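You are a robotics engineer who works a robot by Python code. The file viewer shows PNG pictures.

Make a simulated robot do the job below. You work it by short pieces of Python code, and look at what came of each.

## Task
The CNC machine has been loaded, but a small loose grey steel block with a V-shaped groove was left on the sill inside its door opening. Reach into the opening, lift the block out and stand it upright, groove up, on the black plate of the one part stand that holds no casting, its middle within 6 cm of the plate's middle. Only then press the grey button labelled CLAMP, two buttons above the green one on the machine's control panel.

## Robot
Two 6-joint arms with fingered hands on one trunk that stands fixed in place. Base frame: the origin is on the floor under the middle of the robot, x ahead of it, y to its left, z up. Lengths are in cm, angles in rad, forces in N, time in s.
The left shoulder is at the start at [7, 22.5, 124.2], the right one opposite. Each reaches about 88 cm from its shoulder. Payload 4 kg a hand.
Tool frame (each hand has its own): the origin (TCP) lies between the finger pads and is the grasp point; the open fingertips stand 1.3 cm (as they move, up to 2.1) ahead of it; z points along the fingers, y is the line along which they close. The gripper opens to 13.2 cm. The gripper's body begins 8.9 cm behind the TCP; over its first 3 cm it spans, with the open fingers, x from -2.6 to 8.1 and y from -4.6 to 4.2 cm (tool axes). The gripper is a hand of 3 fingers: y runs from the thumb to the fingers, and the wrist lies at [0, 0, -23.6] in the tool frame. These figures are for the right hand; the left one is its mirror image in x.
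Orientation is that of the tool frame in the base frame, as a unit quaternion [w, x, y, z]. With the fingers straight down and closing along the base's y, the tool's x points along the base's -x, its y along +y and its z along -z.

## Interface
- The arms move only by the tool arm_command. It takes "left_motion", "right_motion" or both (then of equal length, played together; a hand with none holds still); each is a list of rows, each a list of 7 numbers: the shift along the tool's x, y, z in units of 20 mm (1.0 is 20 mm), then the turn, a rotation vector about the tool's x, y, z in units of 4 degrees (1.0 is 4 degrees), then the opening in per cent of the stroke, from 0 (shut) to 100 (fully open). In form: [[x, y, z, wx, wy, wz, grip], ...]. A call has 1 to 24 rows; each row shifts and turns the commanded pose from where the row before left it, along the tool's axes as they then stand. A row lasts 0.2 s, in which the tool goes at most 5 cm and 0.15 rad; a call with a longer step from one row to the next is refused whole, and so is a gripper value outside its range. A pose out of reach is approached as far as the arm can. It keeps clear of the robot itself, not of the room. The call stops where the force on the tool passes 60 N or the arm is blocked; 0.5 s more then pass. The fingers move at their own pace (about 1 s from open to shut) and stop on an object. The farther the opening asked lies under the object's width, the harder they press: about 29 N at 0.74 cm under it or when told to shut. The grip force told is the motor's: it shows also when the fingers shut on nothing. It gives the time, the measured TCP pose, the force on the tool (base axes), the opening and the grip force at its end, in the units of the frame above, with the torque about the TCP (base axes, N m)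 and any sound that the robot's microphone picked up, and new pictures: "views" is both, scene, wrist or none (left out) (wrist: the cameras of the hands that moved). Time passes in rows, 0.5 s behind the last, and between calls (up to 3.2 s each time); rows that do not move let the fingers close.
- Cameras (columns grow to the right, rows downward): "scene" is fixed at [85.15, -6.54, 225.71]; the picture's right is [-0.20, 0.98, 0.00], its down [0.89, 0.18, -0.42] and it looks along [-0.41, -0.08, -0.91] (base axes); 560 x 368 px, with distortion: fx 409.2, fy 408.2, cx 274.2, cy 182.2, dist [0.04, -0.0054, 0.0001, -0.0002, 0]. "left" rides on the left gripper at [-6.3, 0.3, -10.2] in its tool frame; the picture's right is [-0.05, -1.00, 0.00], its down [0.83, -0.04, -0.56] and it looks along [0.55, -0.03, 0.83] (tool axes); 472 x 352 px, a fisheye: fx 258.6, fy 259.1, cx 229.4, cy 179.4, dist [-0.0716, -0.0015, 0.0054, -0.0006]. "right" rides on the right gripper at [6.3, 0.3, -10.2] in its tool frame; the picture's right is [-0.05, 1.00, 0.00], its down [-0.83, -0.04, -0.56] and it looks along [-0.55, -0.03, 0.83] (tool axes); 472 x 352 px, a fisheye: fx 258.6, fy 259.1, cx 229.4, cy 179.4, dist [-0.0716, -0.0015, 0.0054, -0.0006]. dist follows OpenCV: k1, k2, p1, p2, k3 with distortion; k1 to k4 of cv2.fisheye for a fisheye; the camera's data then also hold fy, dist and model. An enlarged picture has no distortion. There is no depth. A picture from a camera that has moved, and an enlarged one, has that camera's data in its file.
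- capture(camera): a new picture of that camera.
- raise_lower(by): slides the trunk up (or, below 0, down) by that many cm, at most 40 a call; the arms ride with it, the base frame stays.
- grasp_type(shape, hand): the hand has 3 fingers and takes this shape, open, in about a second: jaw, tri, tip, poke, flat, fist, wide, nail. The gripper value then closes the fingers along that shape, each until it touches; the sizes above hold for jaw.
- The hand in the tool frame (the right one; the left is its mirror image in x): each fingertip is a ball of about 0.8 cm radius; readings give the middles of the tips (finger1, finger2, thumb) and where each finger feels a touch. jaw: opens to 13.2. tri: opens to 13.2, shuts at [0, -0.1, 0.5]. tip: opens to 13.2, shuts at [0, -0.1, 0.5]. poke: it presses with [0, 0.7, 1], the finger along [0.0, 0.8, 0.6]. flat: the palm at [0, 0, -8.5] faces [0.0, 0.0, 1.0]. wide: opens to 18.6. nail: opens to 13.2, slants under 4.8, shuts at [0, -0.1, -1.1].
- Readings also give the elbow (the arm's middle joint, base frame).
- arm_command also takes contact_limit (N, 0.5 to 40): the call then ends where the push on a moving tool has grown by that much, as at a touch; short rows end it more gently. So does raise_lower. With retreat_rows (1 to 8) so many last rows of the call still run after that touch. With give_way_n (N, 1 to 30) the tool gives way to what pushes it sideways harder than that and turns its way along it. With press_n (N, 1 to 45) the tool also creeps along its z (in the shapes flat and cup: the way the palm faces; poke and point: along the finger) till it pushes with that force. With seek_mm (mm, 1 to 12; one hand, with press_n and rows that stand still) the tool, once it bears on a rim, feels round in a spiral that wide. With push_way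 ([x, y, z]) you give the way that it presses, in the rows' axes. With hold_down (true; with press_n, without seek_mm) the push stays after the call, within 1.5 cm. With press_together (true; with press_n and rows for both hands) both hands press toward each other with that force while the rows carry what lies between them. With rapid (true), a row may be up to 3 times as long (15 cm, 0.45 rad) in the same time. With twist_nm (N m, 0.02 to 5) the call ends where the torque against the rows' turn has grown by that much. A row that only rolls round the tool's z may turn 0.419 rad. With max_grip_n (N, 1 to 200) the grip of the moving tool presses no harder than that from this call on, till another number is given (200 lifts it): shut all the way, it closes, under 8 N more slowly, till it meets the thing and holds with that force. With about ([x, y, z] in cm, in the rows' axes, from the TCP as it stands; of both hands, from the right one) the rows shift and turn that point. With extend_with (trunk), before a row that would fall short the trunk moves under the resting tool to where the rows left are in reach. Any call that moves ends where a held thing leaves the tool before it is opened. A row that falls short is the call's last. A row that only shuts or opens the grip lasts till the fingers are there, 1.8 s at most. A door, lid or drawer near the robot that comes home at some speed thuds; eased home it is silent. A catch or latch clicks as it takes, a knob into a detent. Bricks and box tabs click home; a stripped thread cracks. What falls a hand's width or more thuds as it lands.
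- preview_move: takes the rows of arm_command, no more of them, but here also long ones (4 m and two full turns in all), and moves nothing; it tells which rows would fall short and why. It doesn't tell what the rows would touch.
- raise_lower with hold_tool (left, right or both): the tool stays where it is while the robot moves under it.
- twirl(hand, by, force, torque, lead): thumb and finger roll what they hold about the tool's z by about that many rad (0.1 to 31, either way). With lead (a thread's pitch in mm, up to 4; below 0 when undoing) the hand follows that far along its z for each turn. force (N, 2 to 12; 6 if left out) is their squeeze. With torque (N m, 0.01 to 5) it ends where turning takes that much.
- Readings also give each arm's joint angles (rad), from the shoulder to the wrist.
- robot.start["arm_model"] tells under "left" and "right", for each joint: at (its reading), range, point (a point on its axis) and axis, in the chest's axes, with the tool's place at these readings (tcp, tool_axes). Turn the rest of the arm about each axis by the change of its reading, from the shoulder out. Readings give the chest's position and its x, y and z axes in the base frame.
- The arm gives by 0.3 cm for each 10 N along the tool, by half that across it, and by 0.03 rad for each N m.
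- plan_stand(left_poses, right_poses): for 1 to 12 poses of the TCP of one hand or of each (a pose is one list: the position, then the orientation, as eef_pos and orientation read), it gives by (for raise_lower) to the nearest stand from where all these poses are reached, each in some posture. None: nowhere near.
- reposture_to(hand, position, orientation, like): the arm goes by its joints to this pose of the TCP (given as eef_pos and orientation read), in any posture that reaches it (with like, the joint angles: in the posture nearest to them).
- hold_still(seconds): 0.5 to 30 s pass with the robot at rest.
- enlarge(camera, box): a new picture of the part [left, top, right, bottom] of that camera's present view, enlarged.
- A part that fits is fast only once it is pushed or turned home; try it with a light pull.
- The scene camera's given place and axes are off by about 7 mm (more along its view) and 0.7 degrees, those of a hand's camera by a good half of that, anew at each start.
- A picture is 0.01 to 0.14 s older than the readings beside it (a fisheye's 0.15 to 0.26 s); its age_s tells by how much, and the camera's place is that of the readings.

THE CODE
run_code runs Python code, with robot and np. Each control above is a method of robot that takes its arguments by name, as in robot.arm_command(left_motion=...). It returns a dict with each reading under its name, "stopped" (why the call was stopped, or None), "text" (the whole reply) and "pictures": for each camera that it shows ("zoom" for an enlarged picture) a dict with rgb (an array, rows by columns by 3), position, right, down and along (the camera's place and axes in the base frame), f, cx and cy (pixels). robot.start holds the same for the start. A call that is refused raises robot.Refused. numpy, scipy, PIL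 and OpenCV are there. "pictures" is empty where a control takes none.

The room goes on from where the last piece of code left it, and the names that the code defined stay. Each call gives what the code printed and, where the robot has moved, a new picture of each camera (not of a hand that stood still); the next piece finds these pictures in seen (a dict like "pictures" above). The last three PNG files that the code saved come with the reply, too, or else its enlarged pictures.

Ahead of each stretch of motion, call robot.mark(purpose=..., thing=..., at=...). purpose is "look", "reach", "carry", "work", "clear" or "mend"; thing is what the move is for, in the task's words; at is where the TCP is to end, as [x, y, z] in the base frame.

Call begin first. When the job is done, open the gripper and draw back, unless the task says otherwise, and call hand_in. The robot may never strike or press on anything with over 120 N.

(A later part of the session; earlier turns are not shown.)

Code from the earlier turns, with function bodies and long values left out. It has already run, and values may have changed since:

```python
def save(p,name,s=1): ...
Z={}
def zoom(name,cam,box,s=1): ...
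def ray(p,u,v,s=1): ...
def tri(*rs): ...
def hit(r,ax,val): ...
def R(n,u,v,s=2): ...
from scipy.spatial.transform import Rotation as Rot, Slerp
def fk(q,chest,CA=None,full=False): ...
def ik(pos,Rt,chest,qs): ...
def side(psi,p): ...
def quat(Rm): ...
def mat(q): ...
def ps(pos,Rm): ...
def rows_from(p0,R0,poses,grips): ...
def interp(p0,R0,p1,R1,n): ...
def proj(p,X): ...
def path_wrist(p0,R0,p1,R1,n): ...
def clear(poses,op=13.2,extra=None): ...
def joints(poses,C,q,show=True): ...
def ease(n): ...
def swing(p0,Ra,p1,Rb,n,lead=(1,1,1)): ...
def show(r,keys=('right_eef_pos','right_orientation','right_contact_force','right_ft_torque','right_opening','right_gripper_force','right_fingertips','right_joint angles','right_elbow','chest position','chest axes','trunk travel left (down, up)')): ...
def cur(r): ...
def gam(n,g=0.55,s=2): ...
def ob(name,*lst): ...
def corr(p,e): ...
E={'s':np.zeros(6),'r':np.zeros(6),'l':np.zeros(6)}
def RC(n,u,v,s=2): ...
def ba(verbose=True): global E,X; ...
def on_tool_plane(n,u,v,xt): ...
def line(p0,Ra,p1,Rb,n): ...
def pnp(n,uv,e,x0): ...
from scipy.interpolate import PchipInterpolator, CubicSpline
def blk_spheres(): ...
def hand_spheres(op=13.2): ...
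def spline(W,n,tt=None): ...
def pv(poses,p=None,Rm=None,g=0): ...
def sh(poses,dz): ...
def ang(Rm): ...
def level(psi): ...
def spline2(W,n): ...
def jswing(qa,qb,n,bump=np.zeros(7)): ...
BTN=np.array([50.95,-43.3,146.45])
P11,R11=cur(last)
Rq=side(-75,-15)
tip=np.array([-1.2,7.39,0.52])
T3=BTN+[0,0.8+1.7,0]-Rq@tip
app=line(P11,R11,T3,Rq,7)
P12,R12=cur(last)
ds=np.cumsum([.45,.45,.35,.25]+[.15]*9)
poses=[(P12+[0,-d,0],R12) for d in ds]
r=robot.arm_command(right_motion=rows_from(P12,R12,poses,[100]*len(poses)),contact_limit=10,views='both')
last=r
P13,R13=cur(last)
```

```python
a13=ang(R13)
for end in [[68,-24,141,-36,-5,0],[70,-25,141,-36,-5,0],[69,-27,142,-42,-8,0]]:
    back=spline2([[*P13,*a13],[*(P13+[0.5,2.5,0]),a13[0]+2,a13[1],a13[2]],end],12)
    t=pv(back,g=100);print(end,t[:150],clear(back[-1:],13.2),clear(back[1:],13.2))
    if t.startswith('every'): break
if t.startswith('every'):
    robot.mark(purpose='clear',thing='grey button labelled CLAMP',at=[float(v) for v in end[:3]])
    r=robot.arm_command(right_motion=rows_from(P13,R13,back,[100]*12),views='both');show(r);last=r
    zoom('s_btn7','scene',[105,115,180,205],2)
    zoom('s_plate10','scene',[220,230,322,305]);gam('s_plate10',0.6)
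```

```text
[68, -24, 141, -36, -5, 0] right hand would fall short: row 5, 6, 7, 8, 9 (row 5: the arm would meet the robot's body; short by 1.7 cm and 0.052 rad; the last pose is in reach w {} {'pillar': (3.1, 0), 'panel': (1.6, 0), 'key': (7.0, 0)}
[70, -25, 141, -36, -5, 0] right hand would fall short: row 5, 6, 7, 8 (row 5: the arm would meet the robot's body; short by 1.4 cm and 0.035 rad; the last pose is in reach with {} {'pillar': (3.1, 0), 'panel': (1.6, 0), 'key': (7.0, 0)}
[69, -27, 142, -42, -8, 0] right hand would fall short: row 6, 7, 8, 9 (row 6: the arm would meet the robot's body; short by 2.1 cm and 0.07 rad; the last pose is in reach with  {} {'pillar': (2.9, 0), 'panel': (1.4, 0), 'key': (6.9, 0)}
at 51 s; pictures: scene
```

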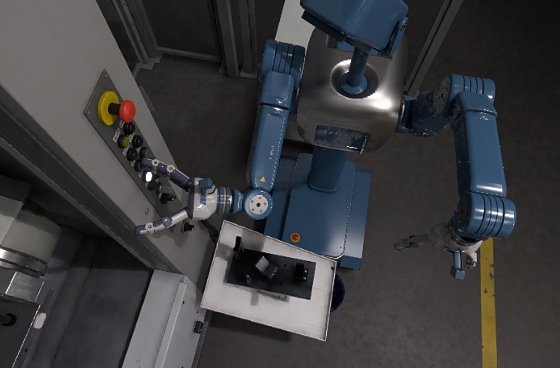

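```python
w0=P13-23.6*R13[:,2];print(w0)
W=np.array([[*w0,*a13],[*(w0+[0.1,1.9,0]),a13[0]+1.5,a13[1],a13[2]],[w0[0]+0.5,-16.5,w0[2]-1,-25,-5,0]])
f=PchipInterpolator([0,0.2,1],W);back=[]
for s in ease(12):
    v=f(min(s,1));Rm=side(v[3],v[4])@Rot.from_euler('z',-np.radians(v[5])).as_matrix();back.append((v[:3]+23.6*Rm[:,2],Rm))
print(np.array([np.r_[p,p+r_@tip] for p,r_ in back]))
rw=np.array(rows_from(P13,R13,back,[100]*12));print(np.linalg.norm(rw[:,3:6],axis=1).max()*np.radians(4))
t=pv(back,g=100);print(t[:200],clear(back[-1:],13.2),clear(back[2:],13.2))
if t.startswith('every'):
    robot.mark(purpose='clear',thing='grey button labelled CLAMP',at=[float(v) for v in back[-1][0]])
    r=robot.arm_command(right_motion=rw.tolist(),views='both');show(r);last=r
    zoom('s_btn7','scene',[105,115,180,205],2)
    zoom('s_plate10','scene',[220,230,322,305]);gam('s_plate10',0.6)
```

```text
[ 52.24 -18.02 141.24]
[[ 57.79 -39.5  147.33  50.82 -42.08 146.29]
 [ 58.02 -38.63 147.33  51.07 -41.28 146.29]
 [ 58.4  -38.1  147.33  51.5  -40.85 146.29]
 [ 59.12 -37.92 147.25  52.3  -40.88 146.2 ]
 [ 60.39 -37.57 146.99  53.74 -40.89 145.93]
 [ 62.2  -36.94 146.54  55.83 -40.78 145.48]
 [ 64.43 -35.94 145.94  58.49 -40.4  144.86]
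 [ 66.87 -34.48 145.2   61.5  -39.61 144.11]
 [ 69.26 -32.6  144.4   64.59 -38.37 143.29]
 [ 71.35 -30.44 143.6   67.44 -36.75 142.47]
 [ 72.97 -28.28 142.87  69.8  -34.98 141.73]
 [ 74.05 -26.44 142.3   71.49 -33.4  141.15]]
0.13396026767162014
every row is in reach {} {'pillar': (2.7, 1), 'panel': (1.2, 1), 'key': (7.0, 0)}
stopped None
time_s: 54.0
right_eef_pos: [73.92, -26.41, 142.2]
right_orientation: [0.156, 0.663, -0.139, 0.719]
right_contact_force: [-0.7, 0.4, -0.3]
right_ft_torque: [0.05, 0.0, 0.0]
right_opening: 13.18
right_gripper_force: 0.0
right_shape: jaw
right_fingertips: [[1.23, 7.45, 0.47], [-1.18, 7.42, 0.51], [-0.06, -7.46, 0.34]]
right_joint angles: [2.812, -0.19, 0.0, 1.721, -2.304, -0.689, -2.128]
right_elbow: [20.29, -16.15, 153.39]
right joints allow a turn about the tool's z of: [5.061, -0.873]
trunk travel left (down, up): [-77.5, 6.5]
chest position: [2.49, -0.03, 124.15]
chest axes: [[0.9998, 0.0, -0.0193], [0.0, 1.0, 0.0], [0.0193, 0.0, 0.9998]]
s_btn7 {'position': array([ 85.15,  -6.54, 225.71]), 'right': array([-0.2 ,  0.98,  0.  ]), 'down': array([ 0.89,  0.18, -0.42]), 'along': array([-0.41, -0.08, -0.91]), 'f': 1680.3, 'cx': 817.7, 'cy': 275.4, 'age_s': 0.031, 'rgb': (369, 560, 3)}
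s_plate10 {'position': array([ 85.15,  -6.54, 225.71]), 'right': array([-0.2 ,  0.98,  0.  ]), 'down': array([ 0.89,  0.18, -0.42]), 'along': array([-0.41, -0.08, -0.91]), 'f': 2020.4, 'cx': 295.8, 'cy': -236.5, 'age_s': 0.031, 'rgb': (369, 560, 3)}
at 54 s; pictures: scene, right, s_btn7.png, s_plate10.png
```

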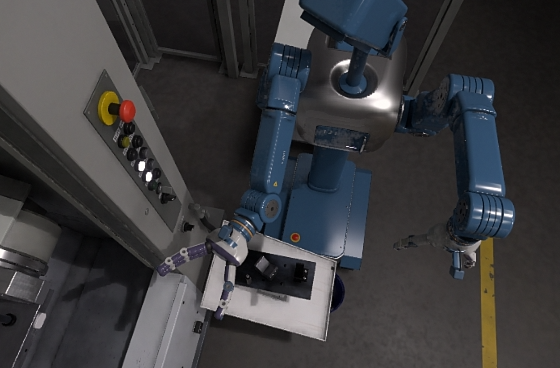

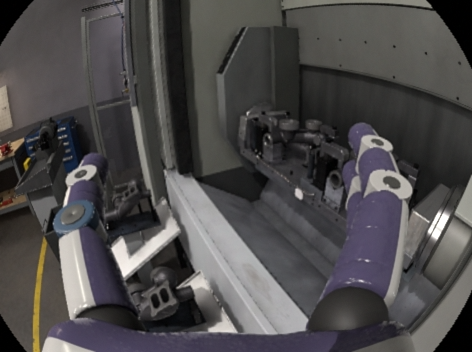

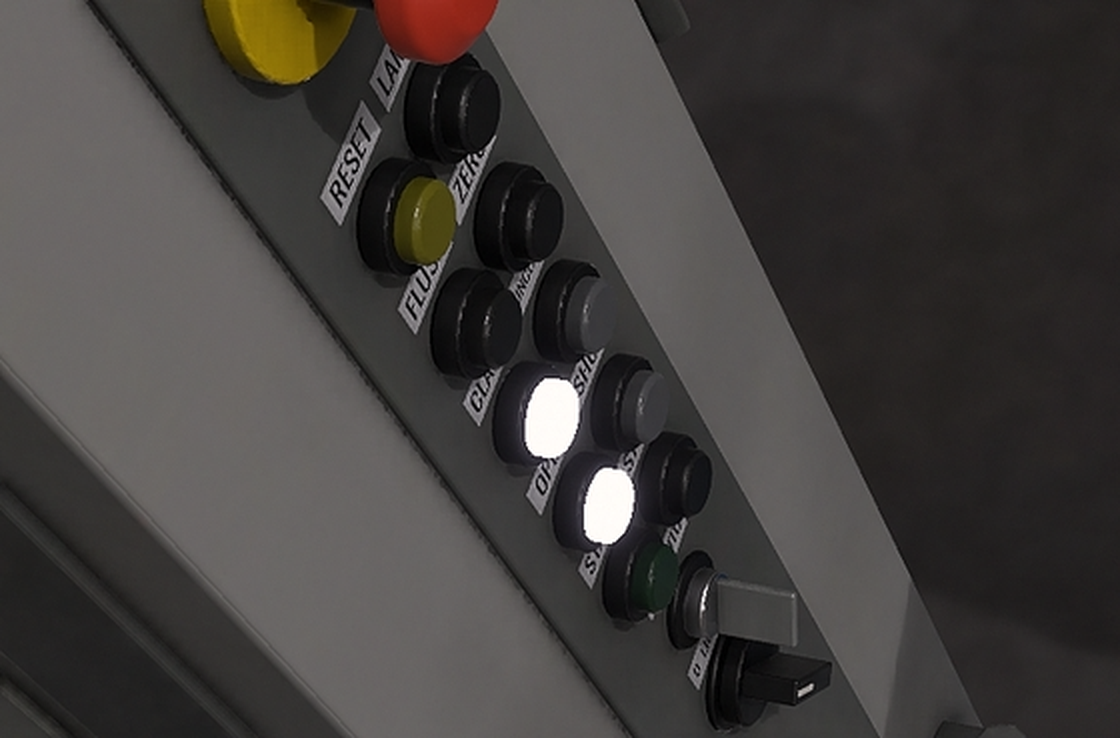

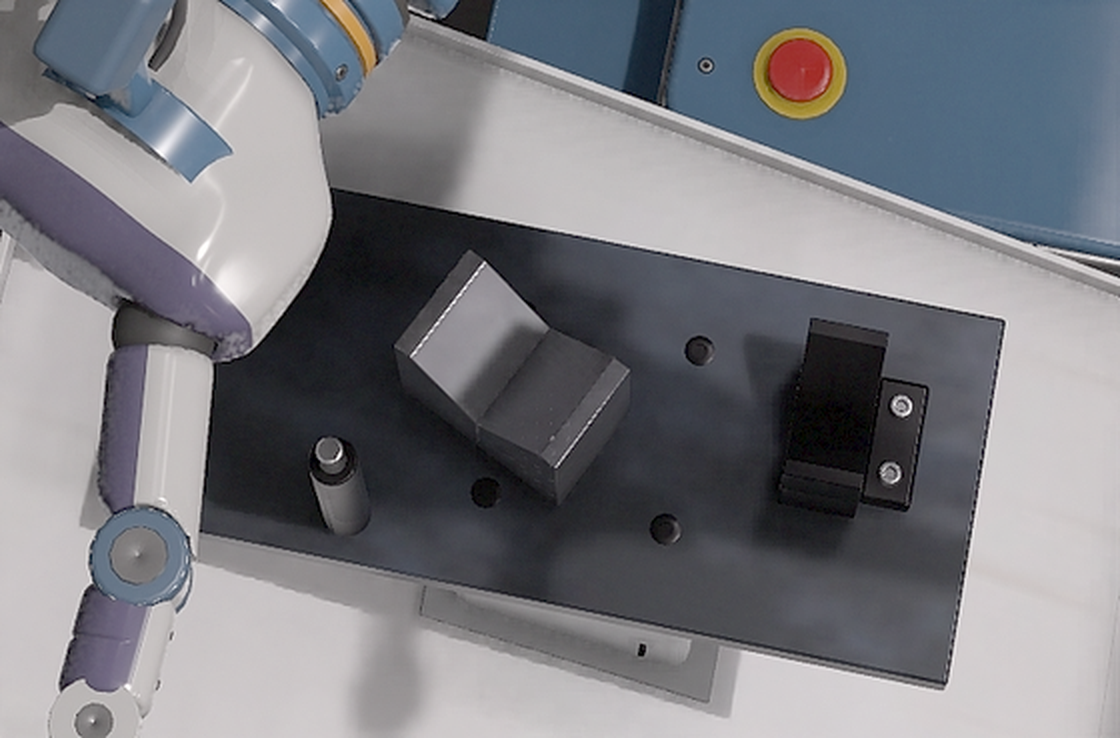

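Request:
hand_in()

```text
Handed in.
```

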